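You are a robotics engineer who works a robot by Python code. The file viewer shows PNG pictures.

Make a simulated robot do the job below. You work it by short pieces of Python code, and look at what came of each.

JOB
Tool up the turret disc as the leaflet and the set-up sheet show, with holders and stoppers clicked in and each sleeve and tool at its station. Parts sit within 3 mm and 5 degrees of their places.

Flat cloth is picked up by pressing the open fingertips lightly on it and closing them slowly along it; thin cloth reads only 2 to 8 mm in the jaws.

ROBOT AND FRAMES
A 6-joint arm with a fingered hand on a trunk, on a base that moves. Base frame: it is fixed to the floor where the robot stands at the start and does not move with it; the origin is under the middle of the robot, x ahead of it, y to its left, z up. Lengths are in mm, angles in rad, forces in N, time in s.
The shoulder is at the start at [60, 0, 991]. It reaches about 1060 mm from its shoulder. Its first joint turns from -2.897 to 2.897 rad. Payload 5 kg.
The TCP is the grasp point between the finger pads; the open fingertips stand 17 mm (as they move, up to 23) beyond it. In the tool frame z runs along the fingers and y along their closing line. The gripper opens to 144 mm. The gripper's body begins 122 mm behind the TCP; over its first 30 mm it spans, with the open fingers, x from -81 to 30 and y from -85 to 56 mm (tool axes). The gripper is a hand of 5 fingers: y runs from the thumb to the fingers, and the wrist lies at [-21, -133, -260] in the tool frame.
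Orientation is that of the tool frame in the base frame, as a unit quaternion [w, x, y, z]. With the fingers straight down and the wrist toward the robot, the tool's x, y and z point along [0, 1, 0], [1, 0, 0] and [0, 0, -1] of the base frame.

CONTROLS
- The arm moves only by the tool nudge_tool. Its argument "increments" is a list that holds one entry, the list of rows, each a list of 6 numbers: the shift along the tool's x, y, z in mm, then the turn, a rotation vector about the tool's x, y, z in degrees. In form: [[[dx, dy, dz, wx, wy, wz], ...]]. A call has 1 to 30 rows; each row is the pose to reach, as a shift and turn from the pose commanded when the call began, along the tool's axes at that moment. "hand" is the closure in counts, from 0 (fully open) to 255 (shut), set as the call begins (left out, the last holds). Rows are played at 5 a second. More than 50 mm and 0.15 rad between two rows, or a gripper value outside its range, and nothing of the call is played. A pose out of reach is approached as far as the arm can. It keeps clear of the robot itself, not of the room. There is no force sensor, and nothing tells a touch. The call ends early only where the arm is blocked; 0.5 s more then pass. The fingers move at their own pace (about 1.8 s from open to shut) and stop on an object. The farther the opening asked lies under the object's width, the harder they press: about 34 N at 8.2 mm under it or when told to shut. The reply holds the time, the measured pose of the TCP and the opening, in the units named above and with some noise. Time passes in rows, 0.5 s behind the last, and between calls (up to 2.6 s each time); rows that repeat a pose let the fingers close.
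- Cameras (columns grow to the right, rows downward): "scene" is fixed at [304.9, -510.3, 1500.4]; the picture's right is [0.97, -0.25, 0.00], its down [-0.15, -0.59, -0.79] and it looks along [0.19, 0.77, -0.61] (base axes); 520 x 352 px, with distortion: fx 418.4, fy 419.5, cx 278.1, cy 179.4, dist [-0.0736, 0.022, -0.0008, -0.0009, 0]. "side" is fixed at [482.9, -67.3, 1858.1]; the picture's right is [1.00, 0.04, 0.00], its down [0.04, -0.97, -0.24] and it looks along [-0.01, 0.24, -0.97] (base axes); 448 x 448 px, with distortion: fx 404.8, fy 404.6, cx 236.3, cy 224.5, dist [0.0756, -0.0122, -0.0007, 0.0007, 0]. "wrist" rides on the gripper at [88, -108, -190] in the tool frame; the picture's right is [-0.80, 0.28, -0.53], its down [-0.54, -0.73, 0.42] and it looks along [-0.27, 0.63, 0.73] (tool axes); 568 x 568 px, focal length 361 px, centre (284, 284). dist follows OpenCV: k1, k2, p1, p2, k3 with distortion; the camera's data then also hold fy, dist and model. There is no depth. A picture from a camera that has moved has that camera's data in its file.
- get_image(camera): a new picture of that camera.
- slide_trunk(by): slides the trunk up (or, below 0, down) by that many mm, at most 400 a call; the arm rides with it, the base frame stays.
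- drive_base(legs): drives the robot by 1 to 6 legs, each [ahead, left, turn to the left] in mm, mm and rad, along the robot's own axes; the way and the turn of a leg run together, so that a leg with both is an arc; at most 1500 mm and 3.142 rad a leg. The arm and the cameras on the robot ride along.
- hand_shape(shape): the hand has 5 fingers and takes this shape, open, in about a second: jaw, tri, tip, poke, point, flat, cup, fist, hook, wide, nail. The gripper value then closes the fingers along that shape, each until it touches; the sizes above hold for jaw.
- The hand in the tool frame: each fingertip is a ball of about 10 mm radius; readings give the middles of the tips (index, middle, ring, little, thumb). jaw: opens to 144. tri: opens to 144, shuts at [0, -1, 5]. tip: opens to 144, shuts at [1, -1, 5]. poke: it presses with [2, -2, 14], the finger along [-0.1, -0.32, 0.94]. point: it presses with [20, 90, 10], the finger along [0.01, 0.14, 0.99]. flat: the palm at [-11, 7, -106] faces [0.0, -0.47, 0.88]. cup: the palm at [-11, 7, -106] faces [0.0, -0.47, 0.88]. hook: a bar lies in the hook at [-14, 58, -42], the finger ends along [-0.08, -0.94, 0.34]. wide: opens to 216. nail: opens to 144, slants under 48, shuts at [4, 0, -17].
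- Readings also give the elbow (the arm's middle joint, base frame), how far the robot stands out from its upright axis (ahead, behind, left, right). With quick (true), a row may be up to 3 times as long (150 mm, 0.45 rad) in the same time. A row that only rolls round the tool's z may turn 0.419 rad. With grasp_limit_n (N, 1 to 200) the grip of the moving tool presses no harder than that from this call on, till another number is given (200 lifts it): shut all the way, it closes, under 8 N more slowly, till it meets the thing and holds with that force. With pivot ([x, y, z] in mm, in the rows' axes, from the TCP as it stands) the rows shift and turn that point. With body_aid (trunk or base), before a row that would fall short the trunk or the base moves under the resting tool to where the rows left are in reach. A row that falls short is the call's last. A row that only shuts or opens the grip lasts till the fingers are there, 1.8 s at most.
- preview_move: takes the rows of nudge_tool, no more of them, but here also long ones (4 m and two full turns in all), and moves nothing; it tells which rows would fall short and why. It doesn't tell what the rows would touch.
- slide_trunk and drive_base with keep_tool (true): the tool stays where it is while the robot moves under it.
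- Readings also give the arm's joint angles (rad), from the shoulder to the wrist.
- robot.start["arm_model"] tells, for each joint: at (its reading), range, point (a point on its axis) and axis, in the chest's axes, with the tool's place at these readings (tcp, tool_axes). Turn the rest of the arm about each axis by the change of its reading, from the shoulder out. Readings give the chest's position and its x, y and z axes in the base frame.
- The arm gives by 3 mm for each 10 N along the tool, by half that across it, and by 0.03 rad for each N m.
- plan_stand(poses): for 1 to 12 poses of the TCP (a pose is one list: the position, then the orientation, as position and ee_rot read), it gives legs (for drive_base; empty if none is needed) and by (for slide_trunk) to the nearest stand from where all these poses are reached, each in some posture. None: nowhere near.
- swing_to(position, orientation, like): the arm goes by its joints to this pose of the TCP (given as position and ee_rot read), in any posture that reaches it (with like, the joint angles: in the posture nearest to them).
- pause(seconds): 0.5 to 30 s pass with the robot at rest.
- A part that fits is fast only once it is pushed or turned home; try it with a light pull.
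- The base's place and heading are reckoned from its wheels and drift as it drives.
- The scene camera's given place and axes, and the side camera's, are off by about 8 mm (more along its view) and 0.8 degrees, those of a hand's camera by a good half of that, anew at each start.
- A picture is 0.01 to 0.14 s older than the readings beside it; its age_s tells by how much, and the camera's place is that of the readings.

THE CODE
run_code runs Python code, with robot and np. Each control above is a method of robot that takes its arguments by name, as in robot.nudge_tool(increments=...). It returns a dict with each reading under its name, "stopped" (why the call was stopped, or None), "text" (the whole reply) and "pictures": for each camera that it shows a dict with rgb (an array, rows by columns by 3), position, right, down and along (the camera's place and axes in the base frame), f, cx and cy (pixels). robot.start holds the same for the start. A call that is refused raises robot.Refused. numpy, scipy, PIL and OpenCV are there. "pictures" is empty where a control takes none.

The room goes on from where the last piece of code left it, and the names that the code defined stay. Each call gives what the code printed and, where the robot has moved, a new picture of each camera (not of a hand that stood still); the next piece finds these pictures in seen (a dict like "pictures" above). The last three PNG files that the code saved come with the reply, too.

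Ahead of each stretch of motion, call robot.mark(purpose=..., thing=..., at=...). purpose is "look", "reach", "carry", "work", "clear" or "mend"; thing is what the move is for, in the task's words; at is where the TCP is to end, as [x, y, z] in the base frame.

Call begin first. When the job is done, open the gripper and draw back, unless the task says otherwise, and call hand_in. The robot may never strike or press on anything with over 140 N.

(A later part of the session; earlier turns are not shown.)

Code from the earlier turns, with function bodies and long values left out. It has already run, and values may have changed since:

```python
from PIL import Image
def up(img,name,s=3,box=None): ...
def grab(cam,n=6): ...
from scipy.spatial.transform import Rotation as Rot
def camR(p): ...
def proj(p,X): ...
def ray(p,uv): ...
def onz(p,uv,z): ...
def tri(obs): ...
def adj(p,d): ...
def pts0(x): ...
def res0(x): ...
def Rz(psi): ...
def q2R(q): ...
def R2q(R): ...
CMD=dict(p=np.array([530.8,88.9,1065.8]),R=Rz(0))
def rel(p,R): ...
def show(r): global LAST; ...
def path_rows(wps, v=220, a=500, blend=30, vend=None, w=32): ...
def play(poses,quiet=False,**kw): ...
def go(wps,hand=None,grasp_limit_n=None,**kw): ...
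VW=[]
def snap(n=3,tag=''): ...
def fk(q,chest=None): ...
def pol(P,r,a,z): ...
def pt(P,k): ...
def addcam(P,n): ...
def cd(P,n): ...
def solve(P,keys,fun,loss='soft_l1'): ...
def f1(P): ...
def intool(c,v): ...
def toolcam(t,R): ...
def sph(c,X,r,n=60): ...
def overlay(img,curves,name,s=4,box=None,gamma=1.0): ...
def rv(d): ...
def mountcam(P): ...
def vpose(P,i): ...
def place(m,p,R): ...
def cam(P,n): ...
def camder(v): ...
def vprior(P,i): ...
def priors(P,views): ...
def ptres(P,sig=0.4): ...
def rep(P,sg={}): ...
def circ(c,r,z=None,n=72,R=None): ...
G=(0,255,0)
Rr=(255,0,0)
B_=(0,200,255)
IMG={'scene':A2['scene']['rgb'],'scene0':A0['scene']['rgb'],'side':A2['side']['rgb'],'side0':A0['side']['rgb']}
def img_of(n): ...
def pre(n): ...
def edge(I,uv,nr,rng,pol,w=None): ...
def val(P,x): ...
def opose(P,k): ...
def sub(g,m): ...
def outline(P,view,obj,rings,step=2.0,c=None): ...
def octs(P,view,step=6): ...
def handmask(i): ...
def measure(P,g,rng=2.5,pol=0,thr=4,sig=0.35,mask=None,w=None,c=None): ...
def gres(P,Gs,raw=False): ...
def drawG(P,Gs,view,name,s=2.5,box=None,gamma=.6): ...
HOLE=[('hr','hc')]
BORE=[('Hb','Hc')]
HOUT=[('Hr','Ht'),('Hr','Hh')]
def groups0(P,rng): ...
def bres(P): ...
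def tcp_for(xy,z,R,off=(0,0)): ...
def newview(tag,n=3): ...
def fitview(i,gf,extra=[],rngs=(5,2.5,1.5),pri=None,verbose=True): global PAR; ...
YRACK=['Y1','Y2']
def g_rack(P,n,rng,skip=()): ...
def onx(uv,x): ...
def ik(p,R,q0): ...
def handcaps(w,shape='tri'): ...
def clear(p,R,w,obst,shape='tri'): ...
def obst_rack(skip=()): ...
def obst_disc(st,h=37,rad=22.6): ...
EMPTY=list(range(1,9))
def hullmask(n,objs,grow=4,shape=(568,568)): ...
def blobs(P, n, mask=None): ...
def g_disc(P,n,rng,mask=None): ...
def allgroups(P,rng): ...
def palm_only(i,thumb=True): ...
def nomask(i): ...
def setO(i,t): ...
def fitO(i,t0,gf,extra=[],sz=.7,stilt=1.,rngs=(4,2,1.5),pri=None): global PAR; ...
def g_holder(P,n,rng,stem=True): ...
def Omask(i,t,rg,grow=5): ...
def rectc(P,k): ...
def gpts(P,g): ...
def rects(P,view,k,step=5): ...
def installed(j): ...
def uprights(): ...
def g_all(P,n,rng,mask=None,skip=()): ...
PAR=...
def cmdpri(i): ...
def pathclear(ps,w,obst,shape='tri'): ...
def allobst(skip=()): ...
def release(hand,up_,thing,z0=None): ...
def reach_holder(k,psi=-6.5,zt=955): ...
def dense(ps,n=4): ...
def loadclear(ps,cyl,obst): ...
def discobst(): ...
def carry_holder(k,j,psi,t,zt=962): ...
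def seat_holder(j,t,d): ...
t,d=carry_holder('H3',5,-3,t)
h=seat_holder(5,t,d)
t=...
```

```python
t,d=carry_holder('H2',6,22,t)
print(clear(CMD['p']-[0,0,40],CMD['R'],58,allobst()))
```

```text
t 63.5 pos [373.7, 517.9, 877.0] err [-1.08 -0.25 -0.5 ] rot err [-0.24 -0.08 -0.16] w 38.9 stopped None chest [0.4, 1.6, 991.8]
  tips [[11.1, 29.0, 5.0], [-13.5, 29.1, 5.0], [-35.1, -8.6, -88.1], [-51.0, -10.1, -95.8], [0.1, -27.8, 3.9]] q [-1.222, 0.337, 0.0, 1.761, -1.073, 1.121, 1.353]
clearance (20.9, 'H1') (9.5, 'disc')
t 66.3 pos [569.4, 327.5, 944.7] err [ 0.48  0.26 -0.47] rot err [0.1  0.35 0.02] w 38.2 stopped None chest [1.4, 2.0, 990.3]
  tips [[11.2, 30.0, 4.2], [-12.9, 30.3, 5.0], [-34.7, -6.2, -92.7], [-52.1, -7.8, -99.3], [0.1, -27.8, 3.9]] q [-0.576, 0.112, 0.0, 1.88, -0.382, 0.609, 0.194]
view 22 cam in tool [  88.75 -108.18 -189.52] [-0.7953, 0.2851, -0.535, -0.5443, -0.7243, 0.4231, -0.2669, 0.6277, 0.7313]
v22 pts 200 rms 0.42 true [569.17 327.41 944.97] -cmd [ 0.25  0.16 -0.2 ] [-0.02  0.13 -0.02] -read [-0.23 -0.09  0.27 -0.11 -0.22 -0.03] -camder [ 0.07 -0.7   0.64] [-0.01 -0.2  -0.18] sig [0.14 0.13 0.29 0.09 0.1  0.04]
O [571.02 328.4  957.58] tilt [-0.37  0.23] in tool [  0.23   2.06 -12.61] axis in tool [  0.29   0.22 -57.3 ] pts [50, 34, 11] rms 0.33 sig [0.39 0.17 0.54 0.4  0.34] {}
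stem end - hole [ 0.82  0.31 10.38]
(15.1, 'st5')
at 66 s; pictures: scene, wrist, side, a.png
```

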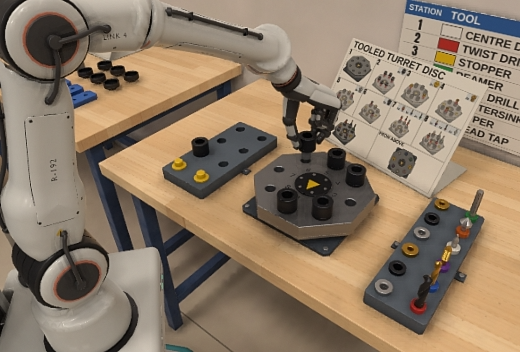

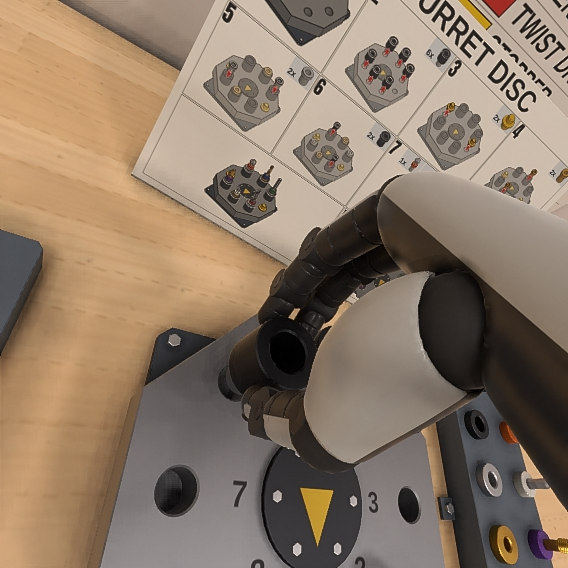

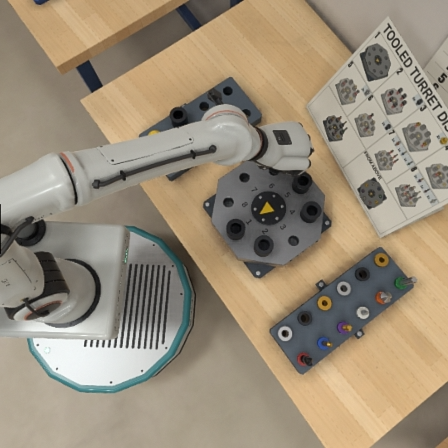

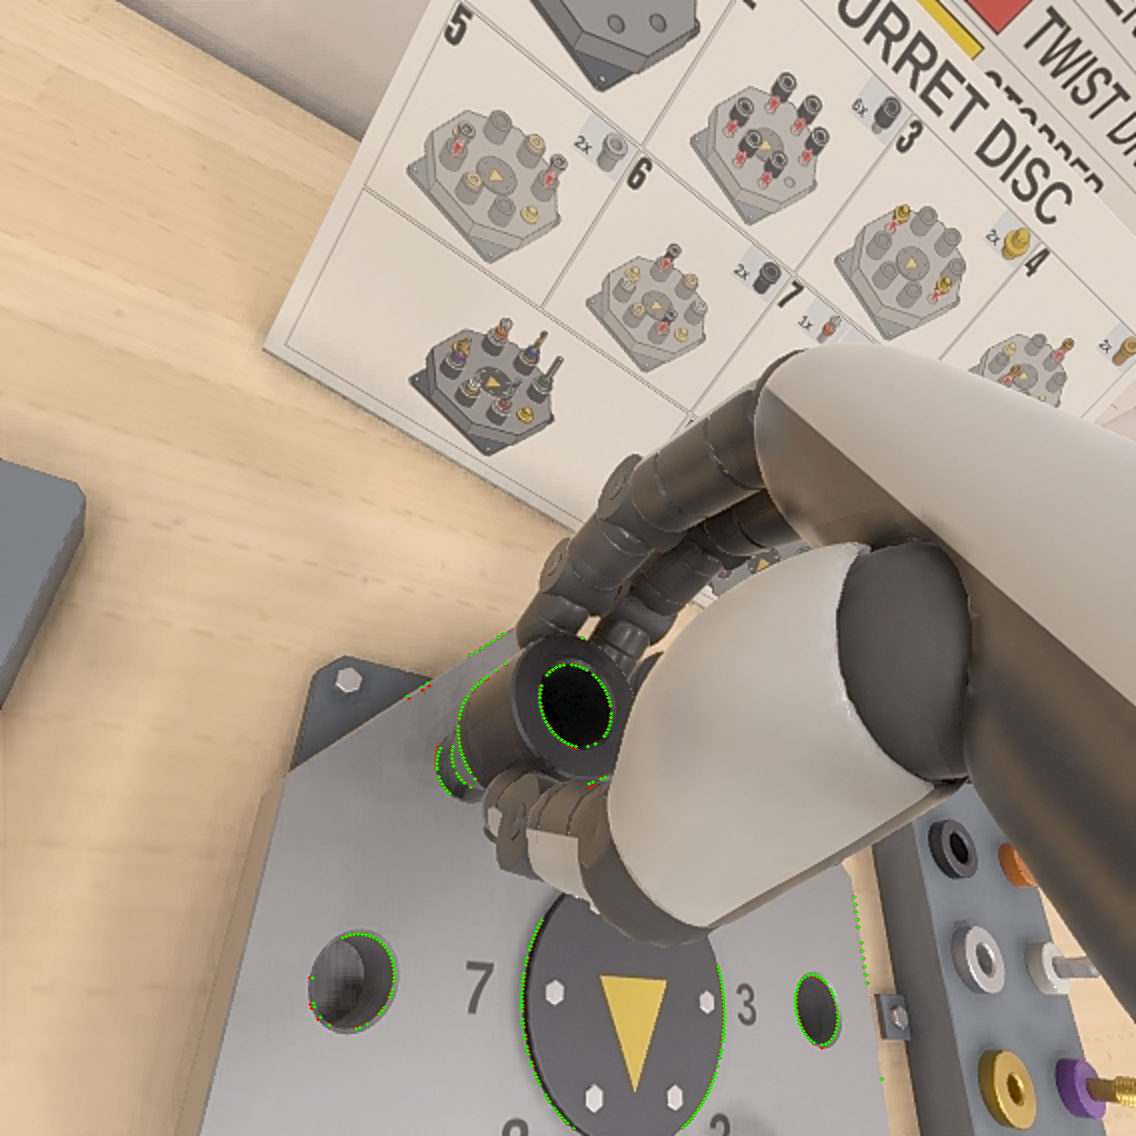

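```python
h=seat_holder(6,t,d)
if h>3.5:
    installed(6); release(154,36,'holder at station 6'); i,t=reach_holder('H1',15)
```

```text
t 67.5 pos [567.6, 326.8, 914.8] err [-0.5  -0.13  0.58] rot err [-0.16 -0.03  0.02] w 38.2 stopped None chest [1.4, 1.9, 990.3]
  tips [[11.2, 30.0, 4.2], [-12.9, 30.3, 5.0], [-34.7, -6.2, -92.7], [-52.1, -7.8, -99.3], [0.1, -27.8, 3.9]] q [-0.579, 0.14, 0.0, 1.925, -0.4, 0.527, 0.262]
t 69.3 pos [567.9, 326.6, 908.4] err [-0.2  -0.33 -5.82] rot err [-0.13  0.22  0.02] w 37.6 stopped None chest [1.9, 2.4, 990.0]
  tips [[12.7, 28.6, 5.1], [-12.2, 28.3, 5.1], [-34.7, -6.2, -92.7], [-52.1, -7.8, -99.3], [-0.3, -28.9, 3.6]] q [-0.578, 0.143, 0.0, 1.932, -0.405, 0.517, 0.274]
view 23 cam in tool [  88.89 -107.56 -189.18] [-0.7962, 0.2839, -0.5343, -0.5427, -0.7256, 0.4231, -0.2676, 0.6268, 0.7317]
v23 pts 199 rms 0.40 true [567.31 327.36 910.76] -cmd [-0.79  0.43 -3.46] [ 0.02  0.21 -0.12] -read [-0.59  0.76  2.36  0.15 -0.01 -0.14] -camder [-0.59 -0.02  3.19] [ 0.23 -0.04 -0.17] sig [0.1  0.09 0.29 0.11 0.11 0.04]
zs 908.2223580540717 held back by 3.4638258315560506
at 69 s; pictures: scene, wrist, side
```

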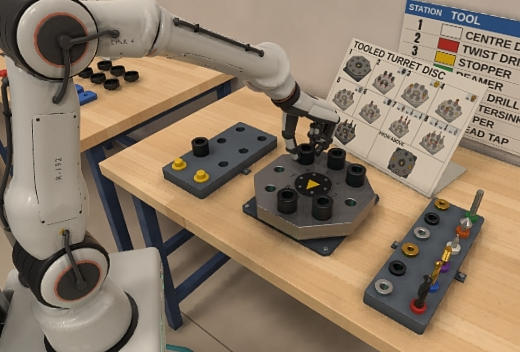

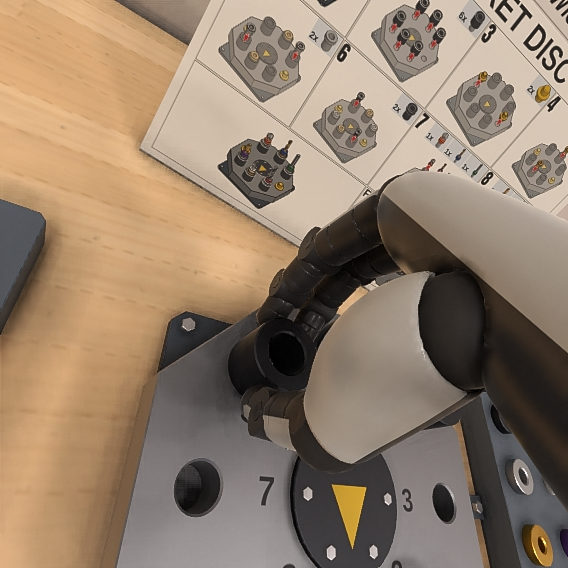

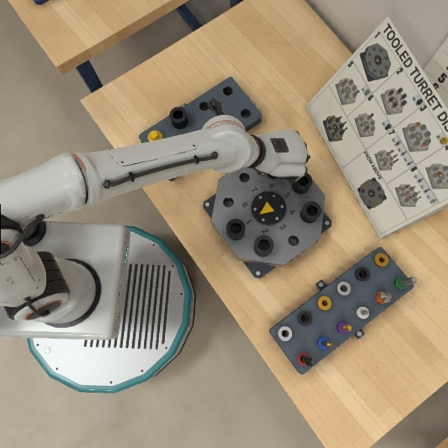

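```python
def fitview(i,gf,extra=[],rngs=(5,2.5,1.5),pri=None,verbose=True,bolts=True,mask=None):
    global PAR
    n='v%d'%i; keys=['%s_%d'%(n,j) for j in range(6)]+list(extra)
    for rng in rngs:
        Gs=[g for g in gf(PAR,n,rng) if g]; bl={}
        if bolts and ((pt(PAR,'b0')-cam(PAR,n)['position'])@cam(PAR,n)['along'])>100:
            m=hullmask(n,[u for u in uprights() if (pt(PAR,u[0])-cam(PAR,n)['position'])@cam(PAR,n)['along']>70],2)
            bl=blobs(PAR,n,m if mask is None else m|mask)
        bf=lambda P:((proj(cam(P,n),[pt(P,k) for k in bl])-np.array(list(bl.values())))/.12).ravel() if bl else []
        PAR,s,sg=solve(PAR,keys,lambda P:np.r_[gres(P,Gs),bf(P),vprior(P,i),pri(P) if pri else []])
    VW[i]['G']=Gs; VW[i]['bl']=bl; p,R=vpose(PAR,i); v=VW[i]; pc,Rc=camder(v)
    if verbose: print(n,'pts',sum(len(g['a']) for g in Gs),'bolts',len(bl),'%.2f'%(np.abs(bf(PAR)).max()*.12 if bl else 0),'rms %.2f'%np.sqrt(np.mean(np.concatenate(gres(PAR,Gs,True))**2)),'true',p,'-cmd',p-v['cmd']['p'],np.degrees(Rot.from_matrix(R@v['cmd']['R'].T).as_rotvec()),'-read',cd(PAR,n)[:3],'-camder',p-pc,'sig',np.array([sg[k] for k in keys]))
    return Gs
i=23
for j in range(6): PAR['v23_%d'%j]=0.
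m=Omask(i,t,HOUT+[('Hs','Hl')]); Gs=fitview(i,lambda P,n,rng:g_all(P,n,rng,m),mask=m)
print([(g['obj'],len(e),round(float(e.mean()),2),round(float(e.std()),2)) for g,e in zip(Gs,gres(PAR,Gs,True))])
drawG(PAR,Gs,'v23','a.png',4,(120,290,480,568));
```

```text
v23 pts 184 bolts 3 0.42 rms 0.41 true [567.44 327.47 910.4 ] -cmd [-0.66  0.53 -3.82] [-0.11  0.22 -0.08] -read [-0.46  0.87  2.  ] -camder [-0.47  0.08  2.83] sig [0.11 0.09 0.27 0.1  0.09 0.04]
[('K4', 8, 0.38, 0.39), ('h3', 35, 0.17, 0.32), ('h7', 37, 0.33, 0.45), ('oct', 19, -0.01, 0.5), ('D', 85, 0.2, 0.22)]
at 69 s; pictures: a.png
```

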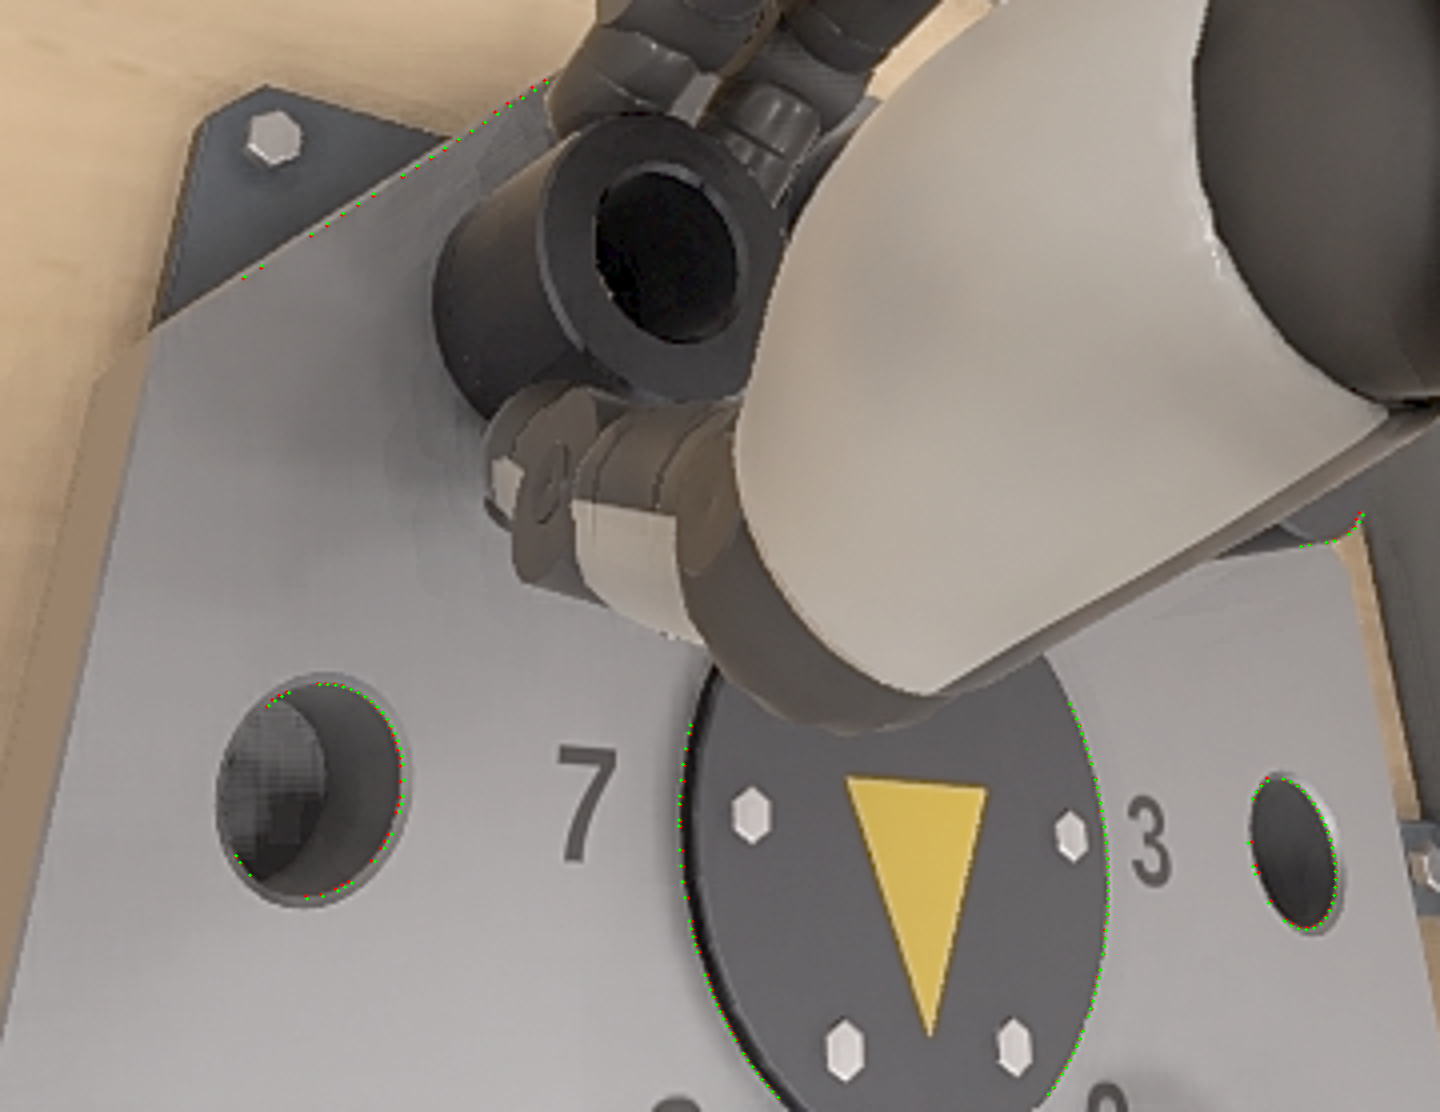

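```python
def octs(P,view,step=6):
    c=cam(P,view); A=np.array([pt(P,'o%d'%i) for i in range(1,9)]); a=[];t=[];N=[]; ce=A.mean(0)
    for i in range(8):
        m=(A[i]+A[(i+1)%8])/2; o=(m-ce)/np.linalg.norm(m-ce); s_=o@(c['position']-m)
        if -5<s_<25: continue
        for tt in np.linspace(.06,.94,24):
            X=A[i]*(1-tt)+A[(i+1)%8]*tt
            if (X-c['position'])@c['along']<60: continue
            U=proj(c,[X,X+(A[(i+1)%8]-A[i])/100,X+o]); d=U[1]-U[0]; nn=np.array([d[1],-d[0]])/np.linalg.norm(d)
            if nn@(U[2]-U[0])<0: nn=-nn
            a.append(i);t.append(tt);N.append(nn)
    return dict(kind='oct',view=view,obj='oct',a=np.array(a),t=np.array(t),nr=np.array(N).reshape(-1,2))
def g_disc(P,n,rng,mask=None):
    Gs=[measure(P,outline(P,n,'h%d'%j,HOLE),rng,1,sig=.9,mask=mask) for j in EMPTY]
    Gs.append(measure(P,octs(P,n,4),rng,0,thr=7,sig=.4,mask=mask)); return Gs
for j in range(6): PAR['v23_%d'%j]=0.
m=Omask(i,t,HOUT+[('Hs','Hl')]); Gs=fitview(i,lambda P,n,rng:g_all(P,n,rng,m),mask=m)
print([(g['obj'],len(e),round(float(e.mean()),2),round(float(e.std()),2)) for g,e in zip(Gs,gres(PAR,Gs,True))])
h=CMD['p'][2]-vpose(PAR,23)[0][2]; print(h)
if h>4:
    installed(6); release(154,36,'holder at station 6'); i,t=reach_holder('H1',15)
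```

```text
v23 pts 208 bolts 3 0.55 rms 0.49 true [567.33 327.51 910.06] -cmd [-0.77  0.57 -4.16] [-0.21  0.32 -0.03] -read [-0.57  0.91  1.66] -camder [-0.58  0.12  2.49] sig [0.12 0.12 0.34 0.1  0.11 0.05]
[('K4', 8, 0.51, 0.38), ('h3', 38, 0.28, 0.28), ('h7', 46, 0.29, 0.52), ('oct', 30, -0.21, 0.73), ('D', 86, 0.21, 0.16)]
4.160075458269034
t 71.4 pos [567.7, 327.7, 950.5] err [-0.4   0.77  0.28] rot err [-0.09  0.06 -0.08] w 58.8 stopped None chest [1.3, 1.9, 990.3]
  tips [[12.7, 37.7, 4.5], [-11.4, 38.7, 6.6], [-34.9, -10.7, -78.2], [-52.0, -12.4, -87.9], [-0.8, -40.1, 3.9]] q [-0.579, 0.106, 0.0, 1.876, -0.391, 0.62, 0.199]
clearance (14.5, 'st6')
t 74.6 pos [312.4, 467.6, 877.1] err [-0.14 -0.64 -0.4 ] rot err [-0.02  0.16  0.11] w 58.8 stopped None chest [0.5, 2.0, 991.5]
  tips [[12.7, 39.3, 5.2], [-11.4, 38.7, 6.6], [-34.9, -10.7, -78.2], [-52.0, -12.4, -87.9], [-0.8, -40.1, 3.9]] q [-1.262, 0.091, 0.0, 2.084, -1.049, 0.89, 1.314]
view 24 cam in tool [  88.37 -106.17 -190.37] [-0.7956, 0.2835, -0.5353, -0.5425, -0.7266, 0.4215, -0.2694, 0.6258, 0.732]
v24 pts 147 bolts 0 0.00 rms 0.38 true [314.09 467.64 876.67] -cmd [ 1.55 -0.6  -0.83] [-0.06  0.27  0.28] -read [ 1.69  0.04 -0.43] -camder [ 0.26 -0.14 -0.83] sig [0.15 0.1  0.22 0.07 0.09 0.1 ]
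holder in tool [  0.77  -0.19 -13.62]
at 75 s; pictures: scene, wrist, side
```

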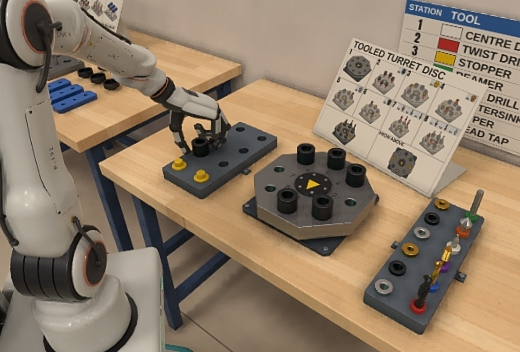

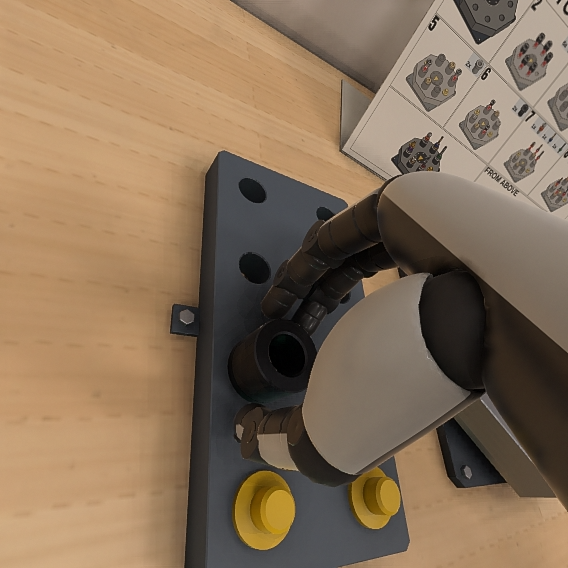

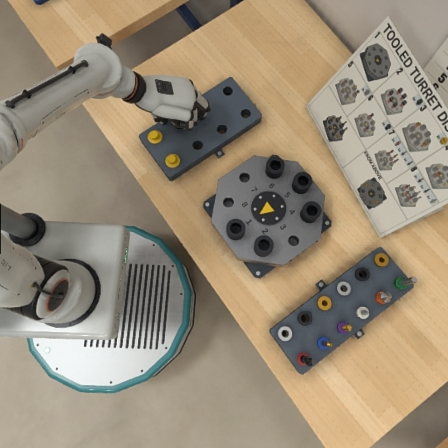

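```python
t,d=carry_holder('H1',8,10,t)
print(clear(CMD['p']-[0,0,40],CMD['R'],58,allobst()))
```

```text
t 75.9 pos [311.9, 467.7, 876.7] err [-0.64 -0.54 -0.8 ] rot err [-0.02  0.16  0.11] w 37.0 stopped None chest [0.4, 2.1, 991.5]
  tips [[12.5, 28.6, 4.9], [-13.5, 27.6, 5.7], [-34.4, -9.0, -85.9], [-50.8, -10.5, -94.6], [0.1, -30.3, 3.3]] q [-1.264, 0.091, 0.0, 2.086, -1.051, 0.89, 1.318]
clearance (30.3, 'Y1') (9.5, 'disc')
t 78.6 pos [454.8, 236.4, 943.7] err [-1.19 -1.09 -0.51] rot err [0.22 0.26 0.14] w 36.6 stopped None chest [-0.5, 0.0, 991.0]
  tips [[12.5, 28.6, 4.9], [-12.2, 28.7, 5.2], [-35.2, -6.0, -93.5], [-51.7, -8.0, -99.5], [-0.1, -30.7, 4.3]] q [-0.614, -0.279, 0.0, 2.283, -0.641, 0.686, 0.578]
view 25 cam in tool [  88.38 -106.58 -190.29] [-0.796, 0.2848, -0.5342, -0.5433, -0.7253, 0.4229, -0.267, 0.6268, 0.732]
v25 pts 332 bolts 0 0.00 rms 0.37 true [455.04 237.73 945.2 ] -cmd [-0.94  0.24  0.99] [0.02 0.35 0.03] -read [0.24 1.33 1.5 ] -camder [-0.98  0.78  1.26] sig [0.12 0.2  0.39 0.1  0.09 0.06]
O [454.99 238.08 958.64] tilt [0.87 0.11] in tool [  0.37  -0.07 -13.44] axis in tool [ -0.8   -0.38 -57.29] pts [52, 41, 15] rms 0.24 sig [0.37 0.21 0.53 0.34 0.33] {}
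stem end - hole [-2.15  1.35 11.45]
(18.1, 'st1')
at 79 s; pictures: scene, wrist, side, a.png
```

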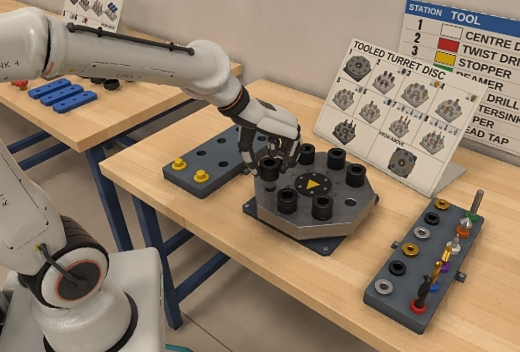

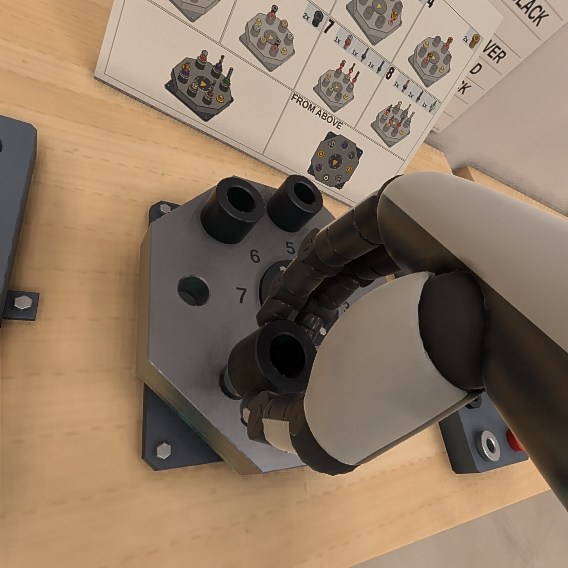

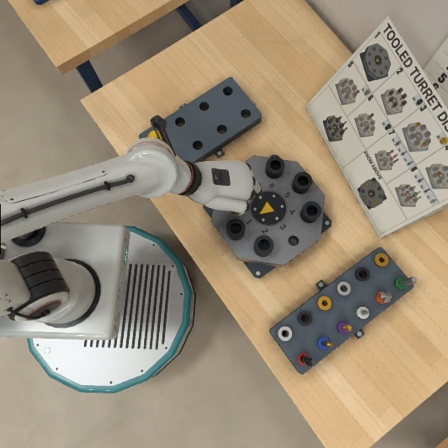

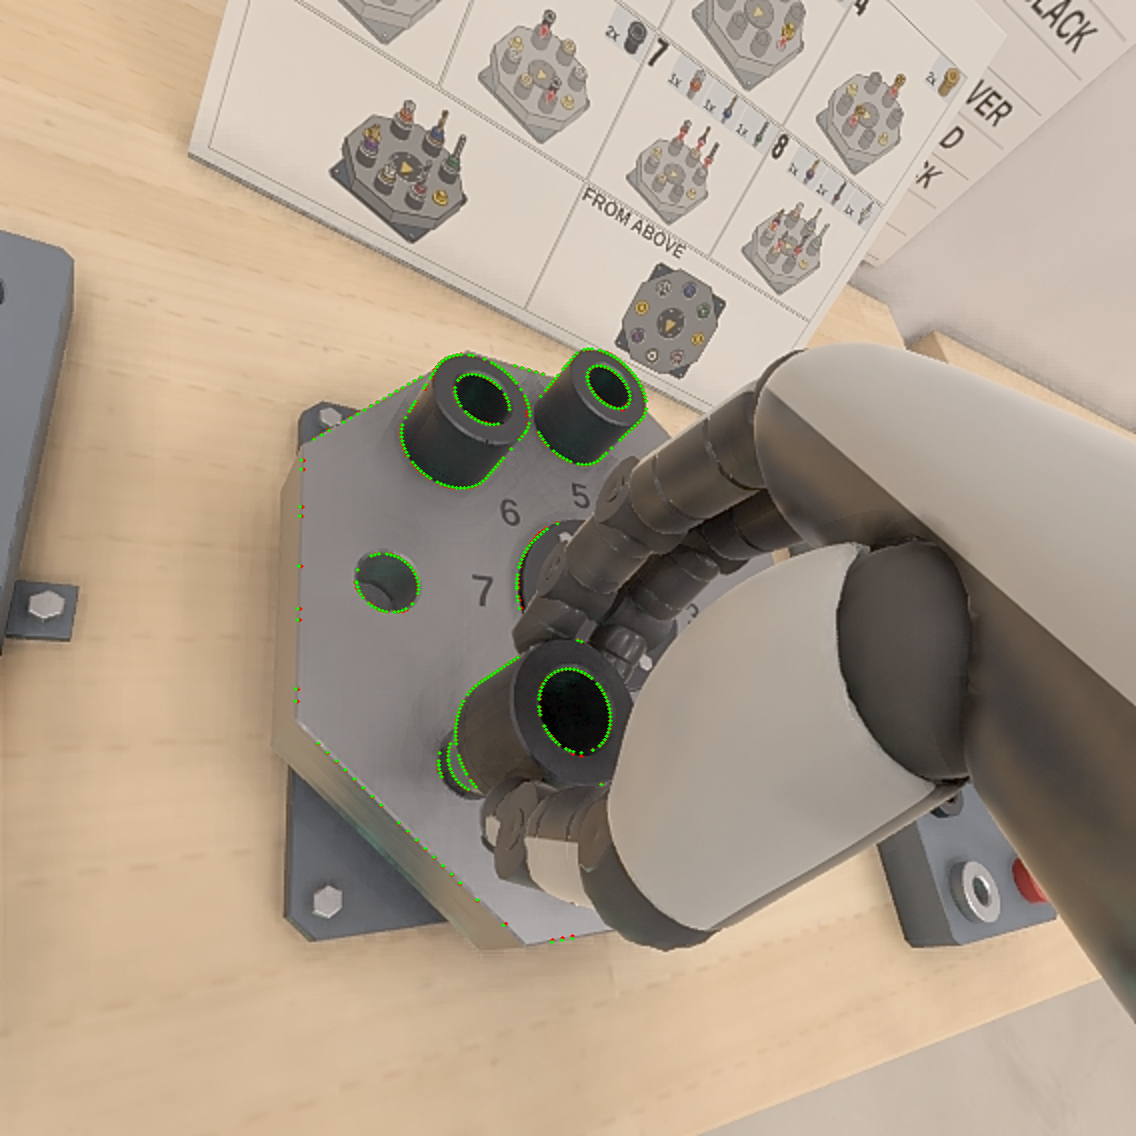

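```python
def newscene(n=6):
    k='scene%d'%(len(IMG)+10); IMG[k]=grab('scene',n)['rgb']; return k
ks=newscene(8); cs=cam(PAR,'scene')
u0=proj(cs,pt(PAR,'h8'))[0].astype(int)
overlay(IMG[ks],[(proj(cs,gpts(PAR,outline(PAR,'scene',k,rg,1))),G) for k,rg in (('O',HOUT),('O',BORE),('O',[('Hs','Hl'),('Hs','Hh')]),('h8',HOLE))],'b.png',24,(u0[0]-22,u0[1]-40,u0[0]+22,u0[1]+10),.6)
c=cam(PAR,'v25')
overlay(VW[25]['rgb'],[(proj(c,gpts(PAR,outline(PAR,'v25',k,rg))),G) for k,rg in (('O',BORE),('O',HOUT),('O',[('Hs','Hl')]),('h8',HOLE))],'a.png',9,(200,300,340,430),.45);
print(pt(PAR,'O'),pt(PAR,'h8'))
```

```text
[454.99 238.08 958.64] [457.01 237.73 881.34]
at 79 s; pictures: b.png, a.png
```

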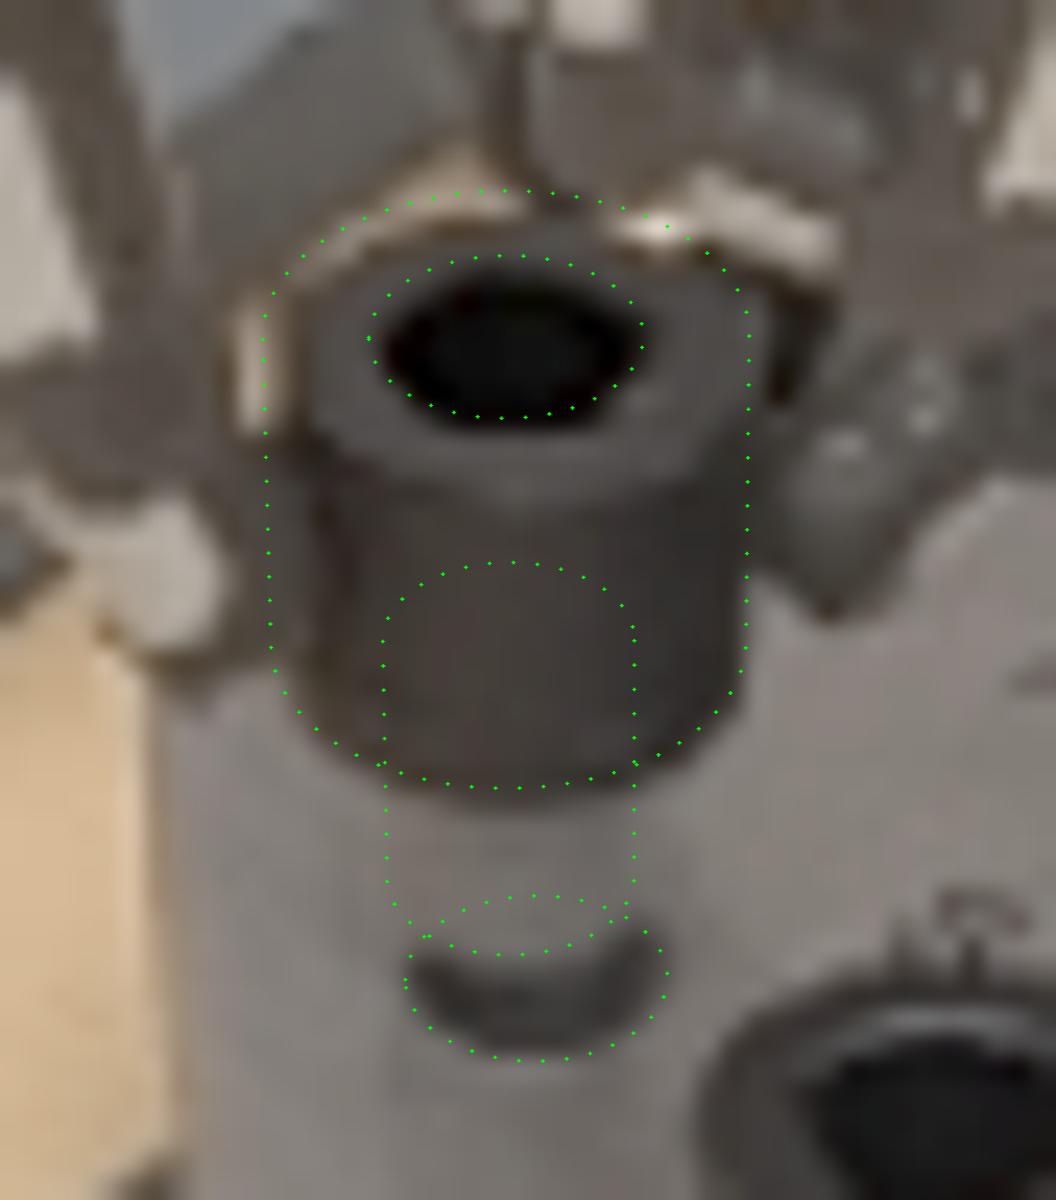

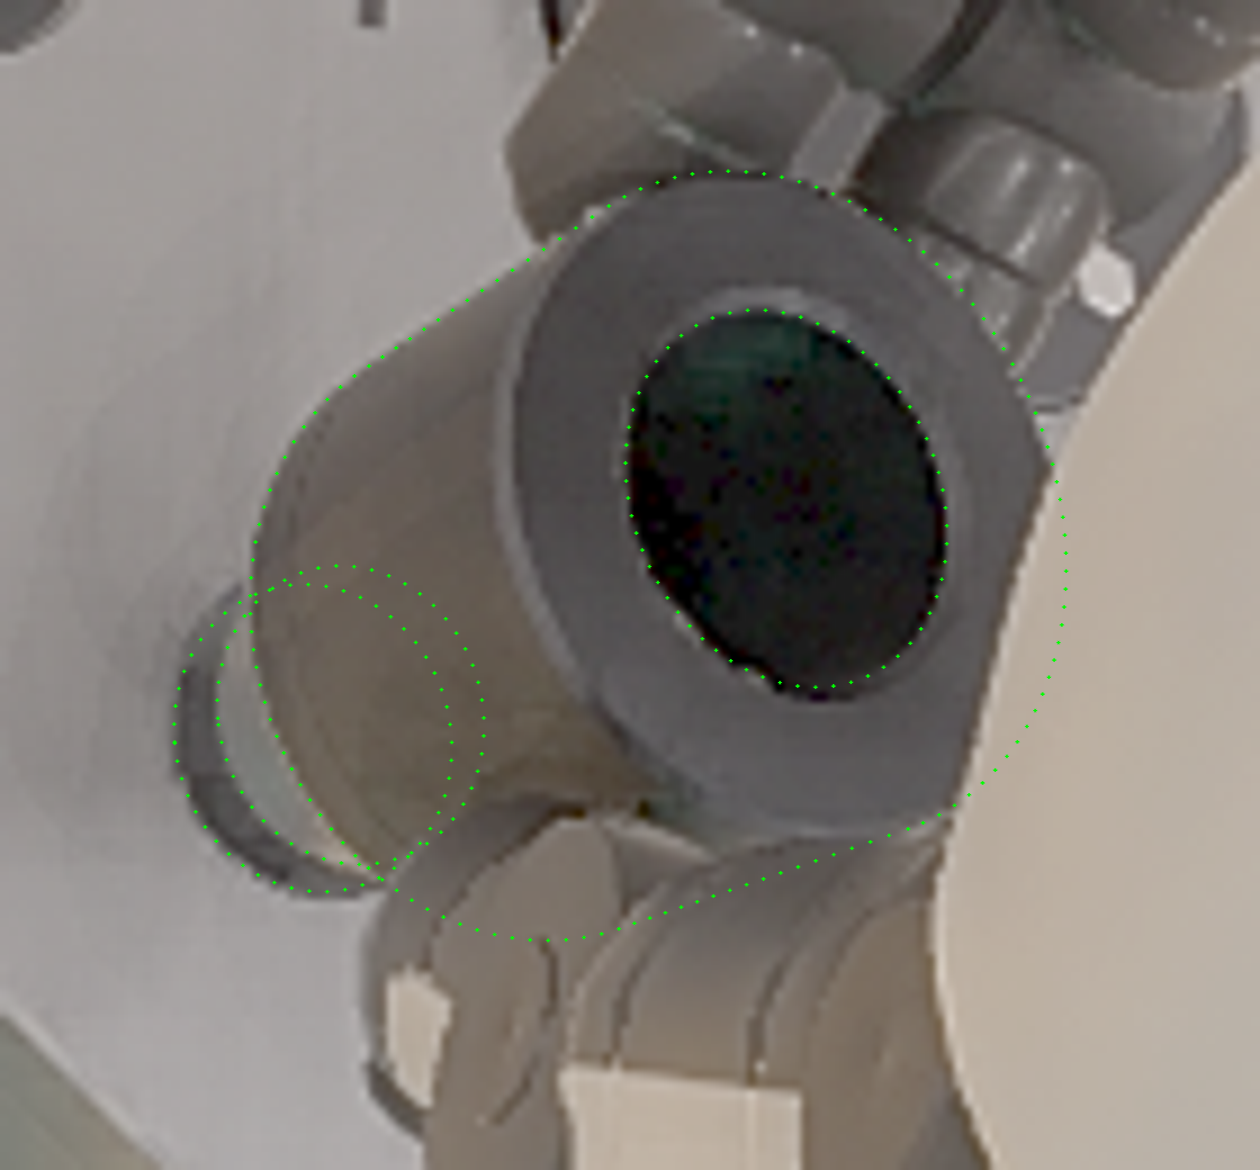

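```python
d=np.array([-1.8,1.0,0]); PAR['Oz']-=.7
h=seat_holder(8,t,d)
cs=cam(PAR,'v3')
a=overlay(VW[24]['rgb'],[],None,8,(225,460,310,560),.8); b=overlay(VW[5]['rgb'],[],None,8,(270,450,355,550),.8); Image.fromarray(np.hstack([a,b])).save('a.png')
```

```text
t 79.8 pos [457.2, 235.2, 913.2] err [-0.59 -1.29  0.3 ] rot err [-0.09  0.07  0.23] w 37.0 stopped None chest [-0.9, 0.0, 991.0]
  tips [[12.9, 26.9, 4.7], [-12.0, 27.2, 6.5], [-35.2, -6.0, -93.5], [-51.7, -8.0, -99.5], [-0.1, -30.7, 4.3]] q [-0.614, -0.234, 0.0, 2.327, -0.693, 0.599, 0.684]
t 81.6 pos [456.9, 236.1, 907.4] err [-0.89 -0.39 -5.5 ] rot err [-0.1   0.24  0.23] w 36.6 stopped None chest [-0.3, 0.4, 990.7]
  tips [[12.9, 26.9, 4.7], [-13.6, 27.0, 4.6], [-35.2, -6.0, -93.5], [-51.7, -8.0, -99.5], [0.2, -32.2, 4.1]] q [-0.616, -0.23, 0.0, 2.334, -0.703, 0.588, 0.703]
view 26 cam in tool [  89.8  -107.65 -190.23] [-0.7958, 0.2821, -0.5358, -0.5419, -0.7266, 0.4223, -0.2702, 0.6265, 0.7311]
v26 pts 309 bolts 0 0.00 rms 0.29 true [457.13 237.16 908.61] -cmd [-0.65  0.66 -4.29] [-0.14  0.24  0.21] -read [0.23 1.06 1.21] -camder [ 0.34 -0.03  0.81] sig [0.17 0.18 0.44 0.11 0.1  0.07]
zs 906.9012791551112 held back by 4.289802228108897
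at 82 s; pictures: scene, wrist, side, a.png
```

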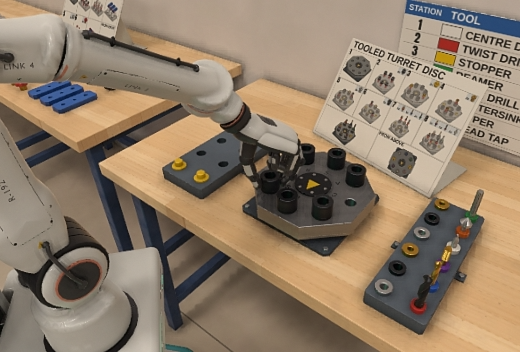

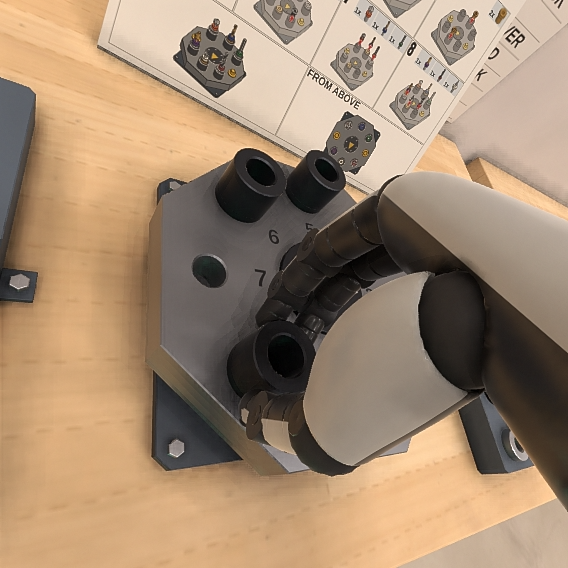

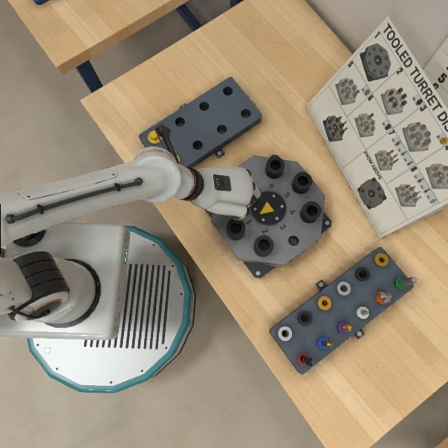

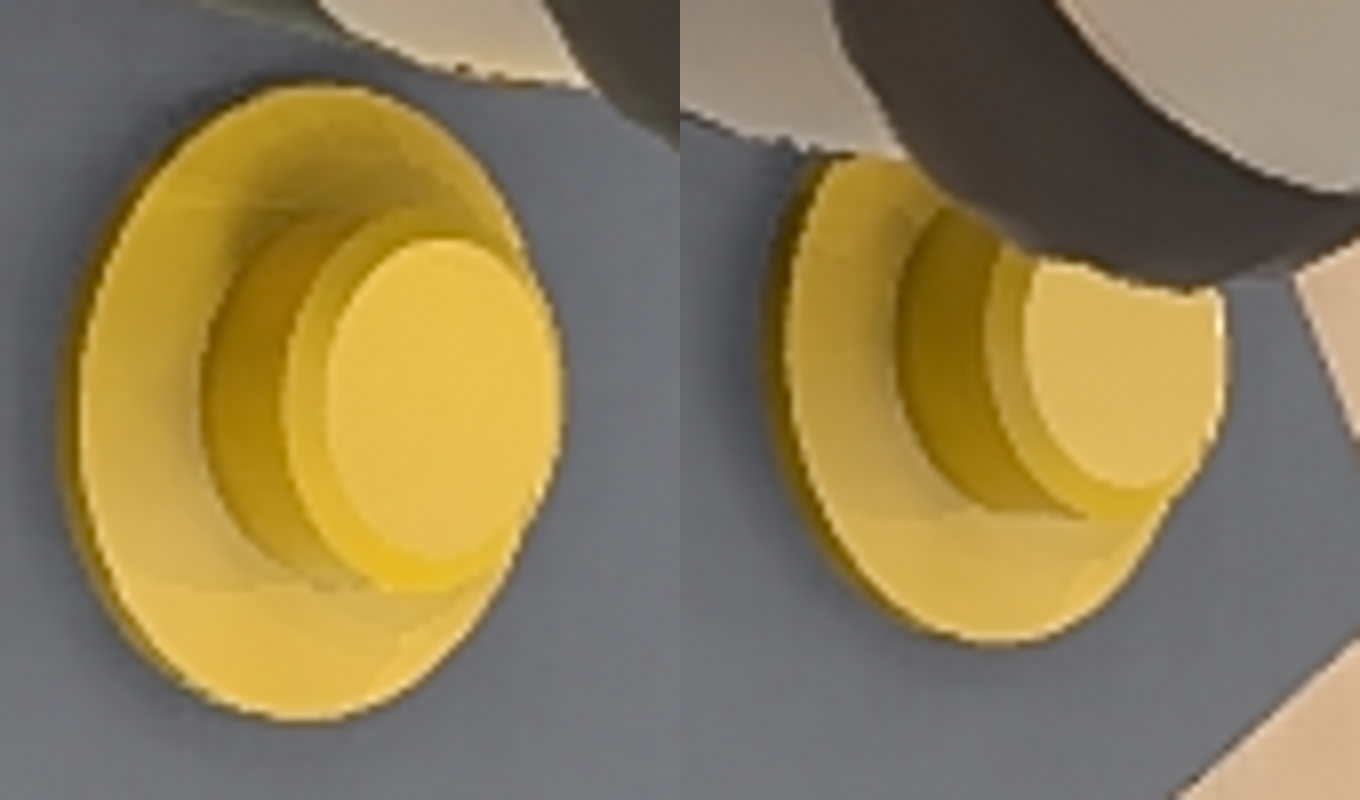

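```python
PAR.update(Yr=19.3,Yz=-14.,Yk=9.6,Yq=11.6,zY=871.)
YFL=[('Yr','Yz')]; YTOP=[('Yk',0.)]; YKN=[('Yq',-2.),('Yq','Yz')]; YALL=[('Yr','Yz'),('Yr',lambda P:P['Yz']-4.5),('Yq',-2.),('Yk',0.)]
def g_stop(P,n,k,rng,mask=None):
    km=hullmask(n,[(k,YKN+YTOP)],1)
    return [measure(P,outline(P,n,k,YFL),rng,-1,w=(.6,.4,0),thr=8,sig=.4,mask=km if mask is None else km|mask),measure(P,outline(P,n,k,YTOP),rng,-1,w=(.1,.3,.6),thr=2,sig=.4,mask=mask)]
SV=(('v2','Y2'),('v3','Y1'),('v3','Y2'),('v4','Y1'),('v4','Y2'),('v6','Y2'),('v6','Y1'),('v24','Y1'),('v24','Y2'))
for rng in (4,2.5,1.5):
    Gy=[g for n,k in SV for g in g_stop(PAR,n,k,rng) if g]
    PAR,s,sg=solve(PAR,['Yr','Yz','Yk','zY','Y1x','Y1y','Y2x','Y2y'],lambda P:gres(P,Gy),loss='cauchy')
print({k:(round(float(PAR[k]),2),round(float(sg[k]),2)) for k in sg},'rack',PAR['RAz'])
print([(g['view'],g['obj'],len(e),round(float(e.mean()),2),round(float(e.std()),2)) for g,e in zip(Gy,gres(PAR,Gy,True))])
ims=[]
for n,k in (('v24','Y1'),('v3','Y2'),('v6','Y2')):
    c=cam(PAR,n); u=proj(c,pt(PAR,k))[0].astype(int)
    ims.append(overlay(img_of(n),[(proj(c,gpts(PAR,outline(PAR,n,k,rg))),col) for rg,col in ((YFL,G),(YTOP,Rr),(YKN,B_),([('Yr',PAR['RAz']-PAR['zY'])],Rr))],None,6,(u[0]-48,u[1]-45,u[0]+32,u[1]+45),.8))
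Image.fromarray(np.hstack(ims)).save('a.png')
```

```text
{'Yr': (18.92, 0.01), 'Yz': (-15.92, 0.08), 'Yk': (8.94, 0.01), 'zY': (872.46, 0.07), 'Y1x': (251.71, 0.02), 'Y1y': (418.79, 0.02), 'Y2x': (303.68, 0.03), 'Y2y': (353.35, 0.03)} rack 851.572738610409
[('v2', 'Y2', 90, -0.12, 0.28), ('v2', 'Y2', 45, 0.02, 0.27), ('v3', 'Y1', 98, -0.08, 0.35), ('v3', 'Y1', 51, -0.06, 0.37), ('v3', 'Y2', 92, -0.06, 0.15), ('v3', 'Y2', 49, 0.03, 0.13), ('v4', 'Y1', 119, 0.11, 0.15), ('v4', 'Y1', 68, 0.04, 0.11), ('v4', 'Y2', 68, -0.03, 0.64), ('v4', 'Y2', 43, -0.14, 0.66), ('v6', 'Y2', 39, 0.01, 0.54), ('v6', 'Y2', 25, -0.2, 0.45), ('v6', 'Y1', 49, -0.1, 0.14), ('v6', 'Y1', 8, -0.28, 0.13), ('v24', 'Y1', 72, 0.09, 0.19), ('v24', 'Y1', 43, -0.1, 0.52), ('v24', 'Y2', 26, 0.26, 0.35), ('v24', 'Y2', 33, -0.2, 0.54)]
at 82 s; pictures: a.png
```

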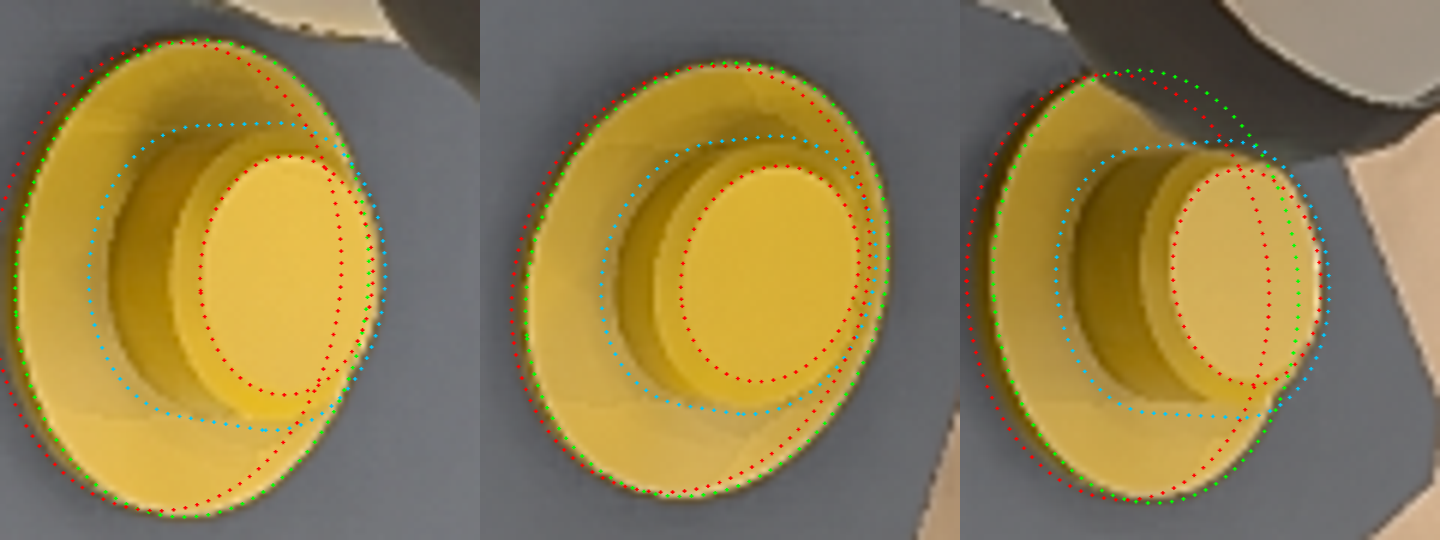

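```python
installed(8); PAR['Yq']=10.9; YKN=[('Yq',-2.),('Yq',-14.)]
for j in (3,7):
    print(j,[(psi,clear(tcp_for(pt(PAR,'h%d'%j),902,Rz(psi),(0,2.4)),Rz(psi),34,allobst())) for psi in (-30,-18,-6.5,5,16,27,38,50,60,75)])
for k in ('Y1','Y2'):
    print(k,[(psi,ik(tcp_for(pt(PAR,k),874,Rz(psi),(0,2.4)),Rz(psi),VW[25]['q'])[0][[3,4,5,6]]) for psi in (-15,-6.5,10)])
print([(psi,ik(tcp_for(pt(PAR,'h3'),903,Rz(psi)),Rz(psi),VW[25]['q'])) for psi in (-20,-6.5)])
```

```text
3 [(-30, (21.1, 'st2')), (-18, (13.1, 'st2')), (-6.5, (6.4, 'st2')), (5, (1.9, 'st2')), (16, (0.3, 'st2')), (27, (-1.1, 'st4')), (38, (-7.4, 'st4')), (50, (-9.3, 'st4')), (60, (-9.8, 'st4')), (75, (-13.9, 'st4'))]
7 [(-30, (9.5, 'st6')), (-18, (-1.1, 'st6')), (-6.5, (-7.6, 'st6')), (5, (-9.3, 'st6')), (16, (-10.0, 'st6')), (27, (-13.9, 'st6')), (38, (-12.1, 'st6')), (50, (-3.0, 'st6')), (60, (0.3, 'st8')), (75, (2.8, 'st8'))]
Y1 [(-15, array([ 2.07, -1.1 ,  1.38,  1.67])), (-6.5, array([ 2.13, -1.1 ,  1.26,  1.62])), (10, array([ 2.24, -1.1 ,  1.03,  1.48]))]
Y2 [(-15, array([ 2.23, -1.11,  1.25,  1.63])), (-6.5, array([ 2.29, -1.11,  1.14,  1.56])), (10, array([ 2.39, -1.08,  0.89,  1.38]))]
[(-20, (array([-0.38,  0.14,  0.  ,  1.96, -0.91,  0.77,  1.02]), np.float64(0.0), np.float64(59.01863141235539))), (-6.5, (array([-0.32,  0.11,  0.  ,  2.  , -0.7 ,  0.58,  0.7 ]), np.float64(0.0), np.float64(45.46703305122363)))]
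at 82 s; pictures: none, as the robot has not moved
```

```python
release(154,36,'holder at station 8')
RH_=[k for k in ('H1','H2','H3','H4','H5','H6')]
def g_rackY(P,n,rng,skip=()):
    m=hullmask(n,[(k,YALL) for k in YRACK],2)
    Gs=g_all(P,n,rng,m)
    for k in YRACK:
        if k not in skip: Gs+=g_stop(P,n,k,rng)
    return Gs
def reach_stop(k,psi,zt=955):
    R=Rz(psi); tg=tcp_for(pt(PAR,k),874.3,R,(-.2,2.2))-[.4,.1,0]
    ps=path_rows([([tg[0],tg[1],zt],R),(tg+[0,0,25],R,150),(tg,R,70)],blend=45)
    cl=pathclear(ps,45,allobst((k,))); print('clearance',cl); assert cl[0]>4
    robot.mark(purpose='reach',thing='stopper',at=[float(x) for x in tg]); r=play(ps,hand=198)
    i=newview('around '+k,2); Gs=fitview(i,g_rackY,pri=cmdpri(i)); p,Rv=vpose(PAR,i); t=Rv.T@(pt(PAR,k)-p); print('stopper in tool',t)
    drawG(PAR,Gs,'v%d'%i,'a.png',2); drawG(PAR,Gs,'v%d'%i,'b.png',7,(200,290,350,440))
    return i,t
i,t=reach_stop('Y2',-18,950)
```

```text
t 83.7 pos [458.9, 235.6, 949.4] err [ 1.11 -0.89  0.5 ] rot err [ 0.09 -0.07  0.14] w 58.3 stopped None chest [-0.7, -0.1, 990.9]
  tips [[12.9, 37.6, 5.4], [-13.3, 38.2, 5.2], [-35.9, -9.0, -78.6], [-51.7, -12.1, -88.1], [-0.3, -40.1, 4.5]] q [-0.614, -0.278, 0.0, 2.272, -0.649, 0.696, 0.574]
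clearance (12.7, 'st8')
t 86.3 pos [301.6, 352.7, 873.4] err [ 0.35 -1.42 -0.9 ] rot err [-0.03 -0.16  0.02] w 32.3 stopped None chest [-0.9, 0.4, 991.0]
  tips [[11.6, 26.5, 4.9], [-13.4, 26.2, 6.0], [-35.8, -10.3, -78.6], [-51.2, -12.1, -88.4], [0.7, -26.5, 4.3]] q [-1.29, -0.014, 0.0, 2.218, -1.107, 1.293, 1.649]
view 27 cam in tool [  90.19 -108.3  -189.56] [-0.7965, 0.2825, -0.5346, -0.5419, -0.7259, 0.4236, -0.2684, 0.6271, 0.7313]
v27 pts 621 bolts 4 0.27 rms 0.41 true [302.37 353.84 873.17] -cmd [ 1.12 -0.28 -1.13] [-0.1  -0.17  0.04] -read [ 0.77  1.14 -0.23] -camder [ 0.57 -0.77  0.12] sig [0.03 0.03 0.1  0.02 0.02 0.01]
stopper in tool [-0.06  1.4   0.72]
at 86 s; pictures: scene, wrist, side, a.png, b.png
```

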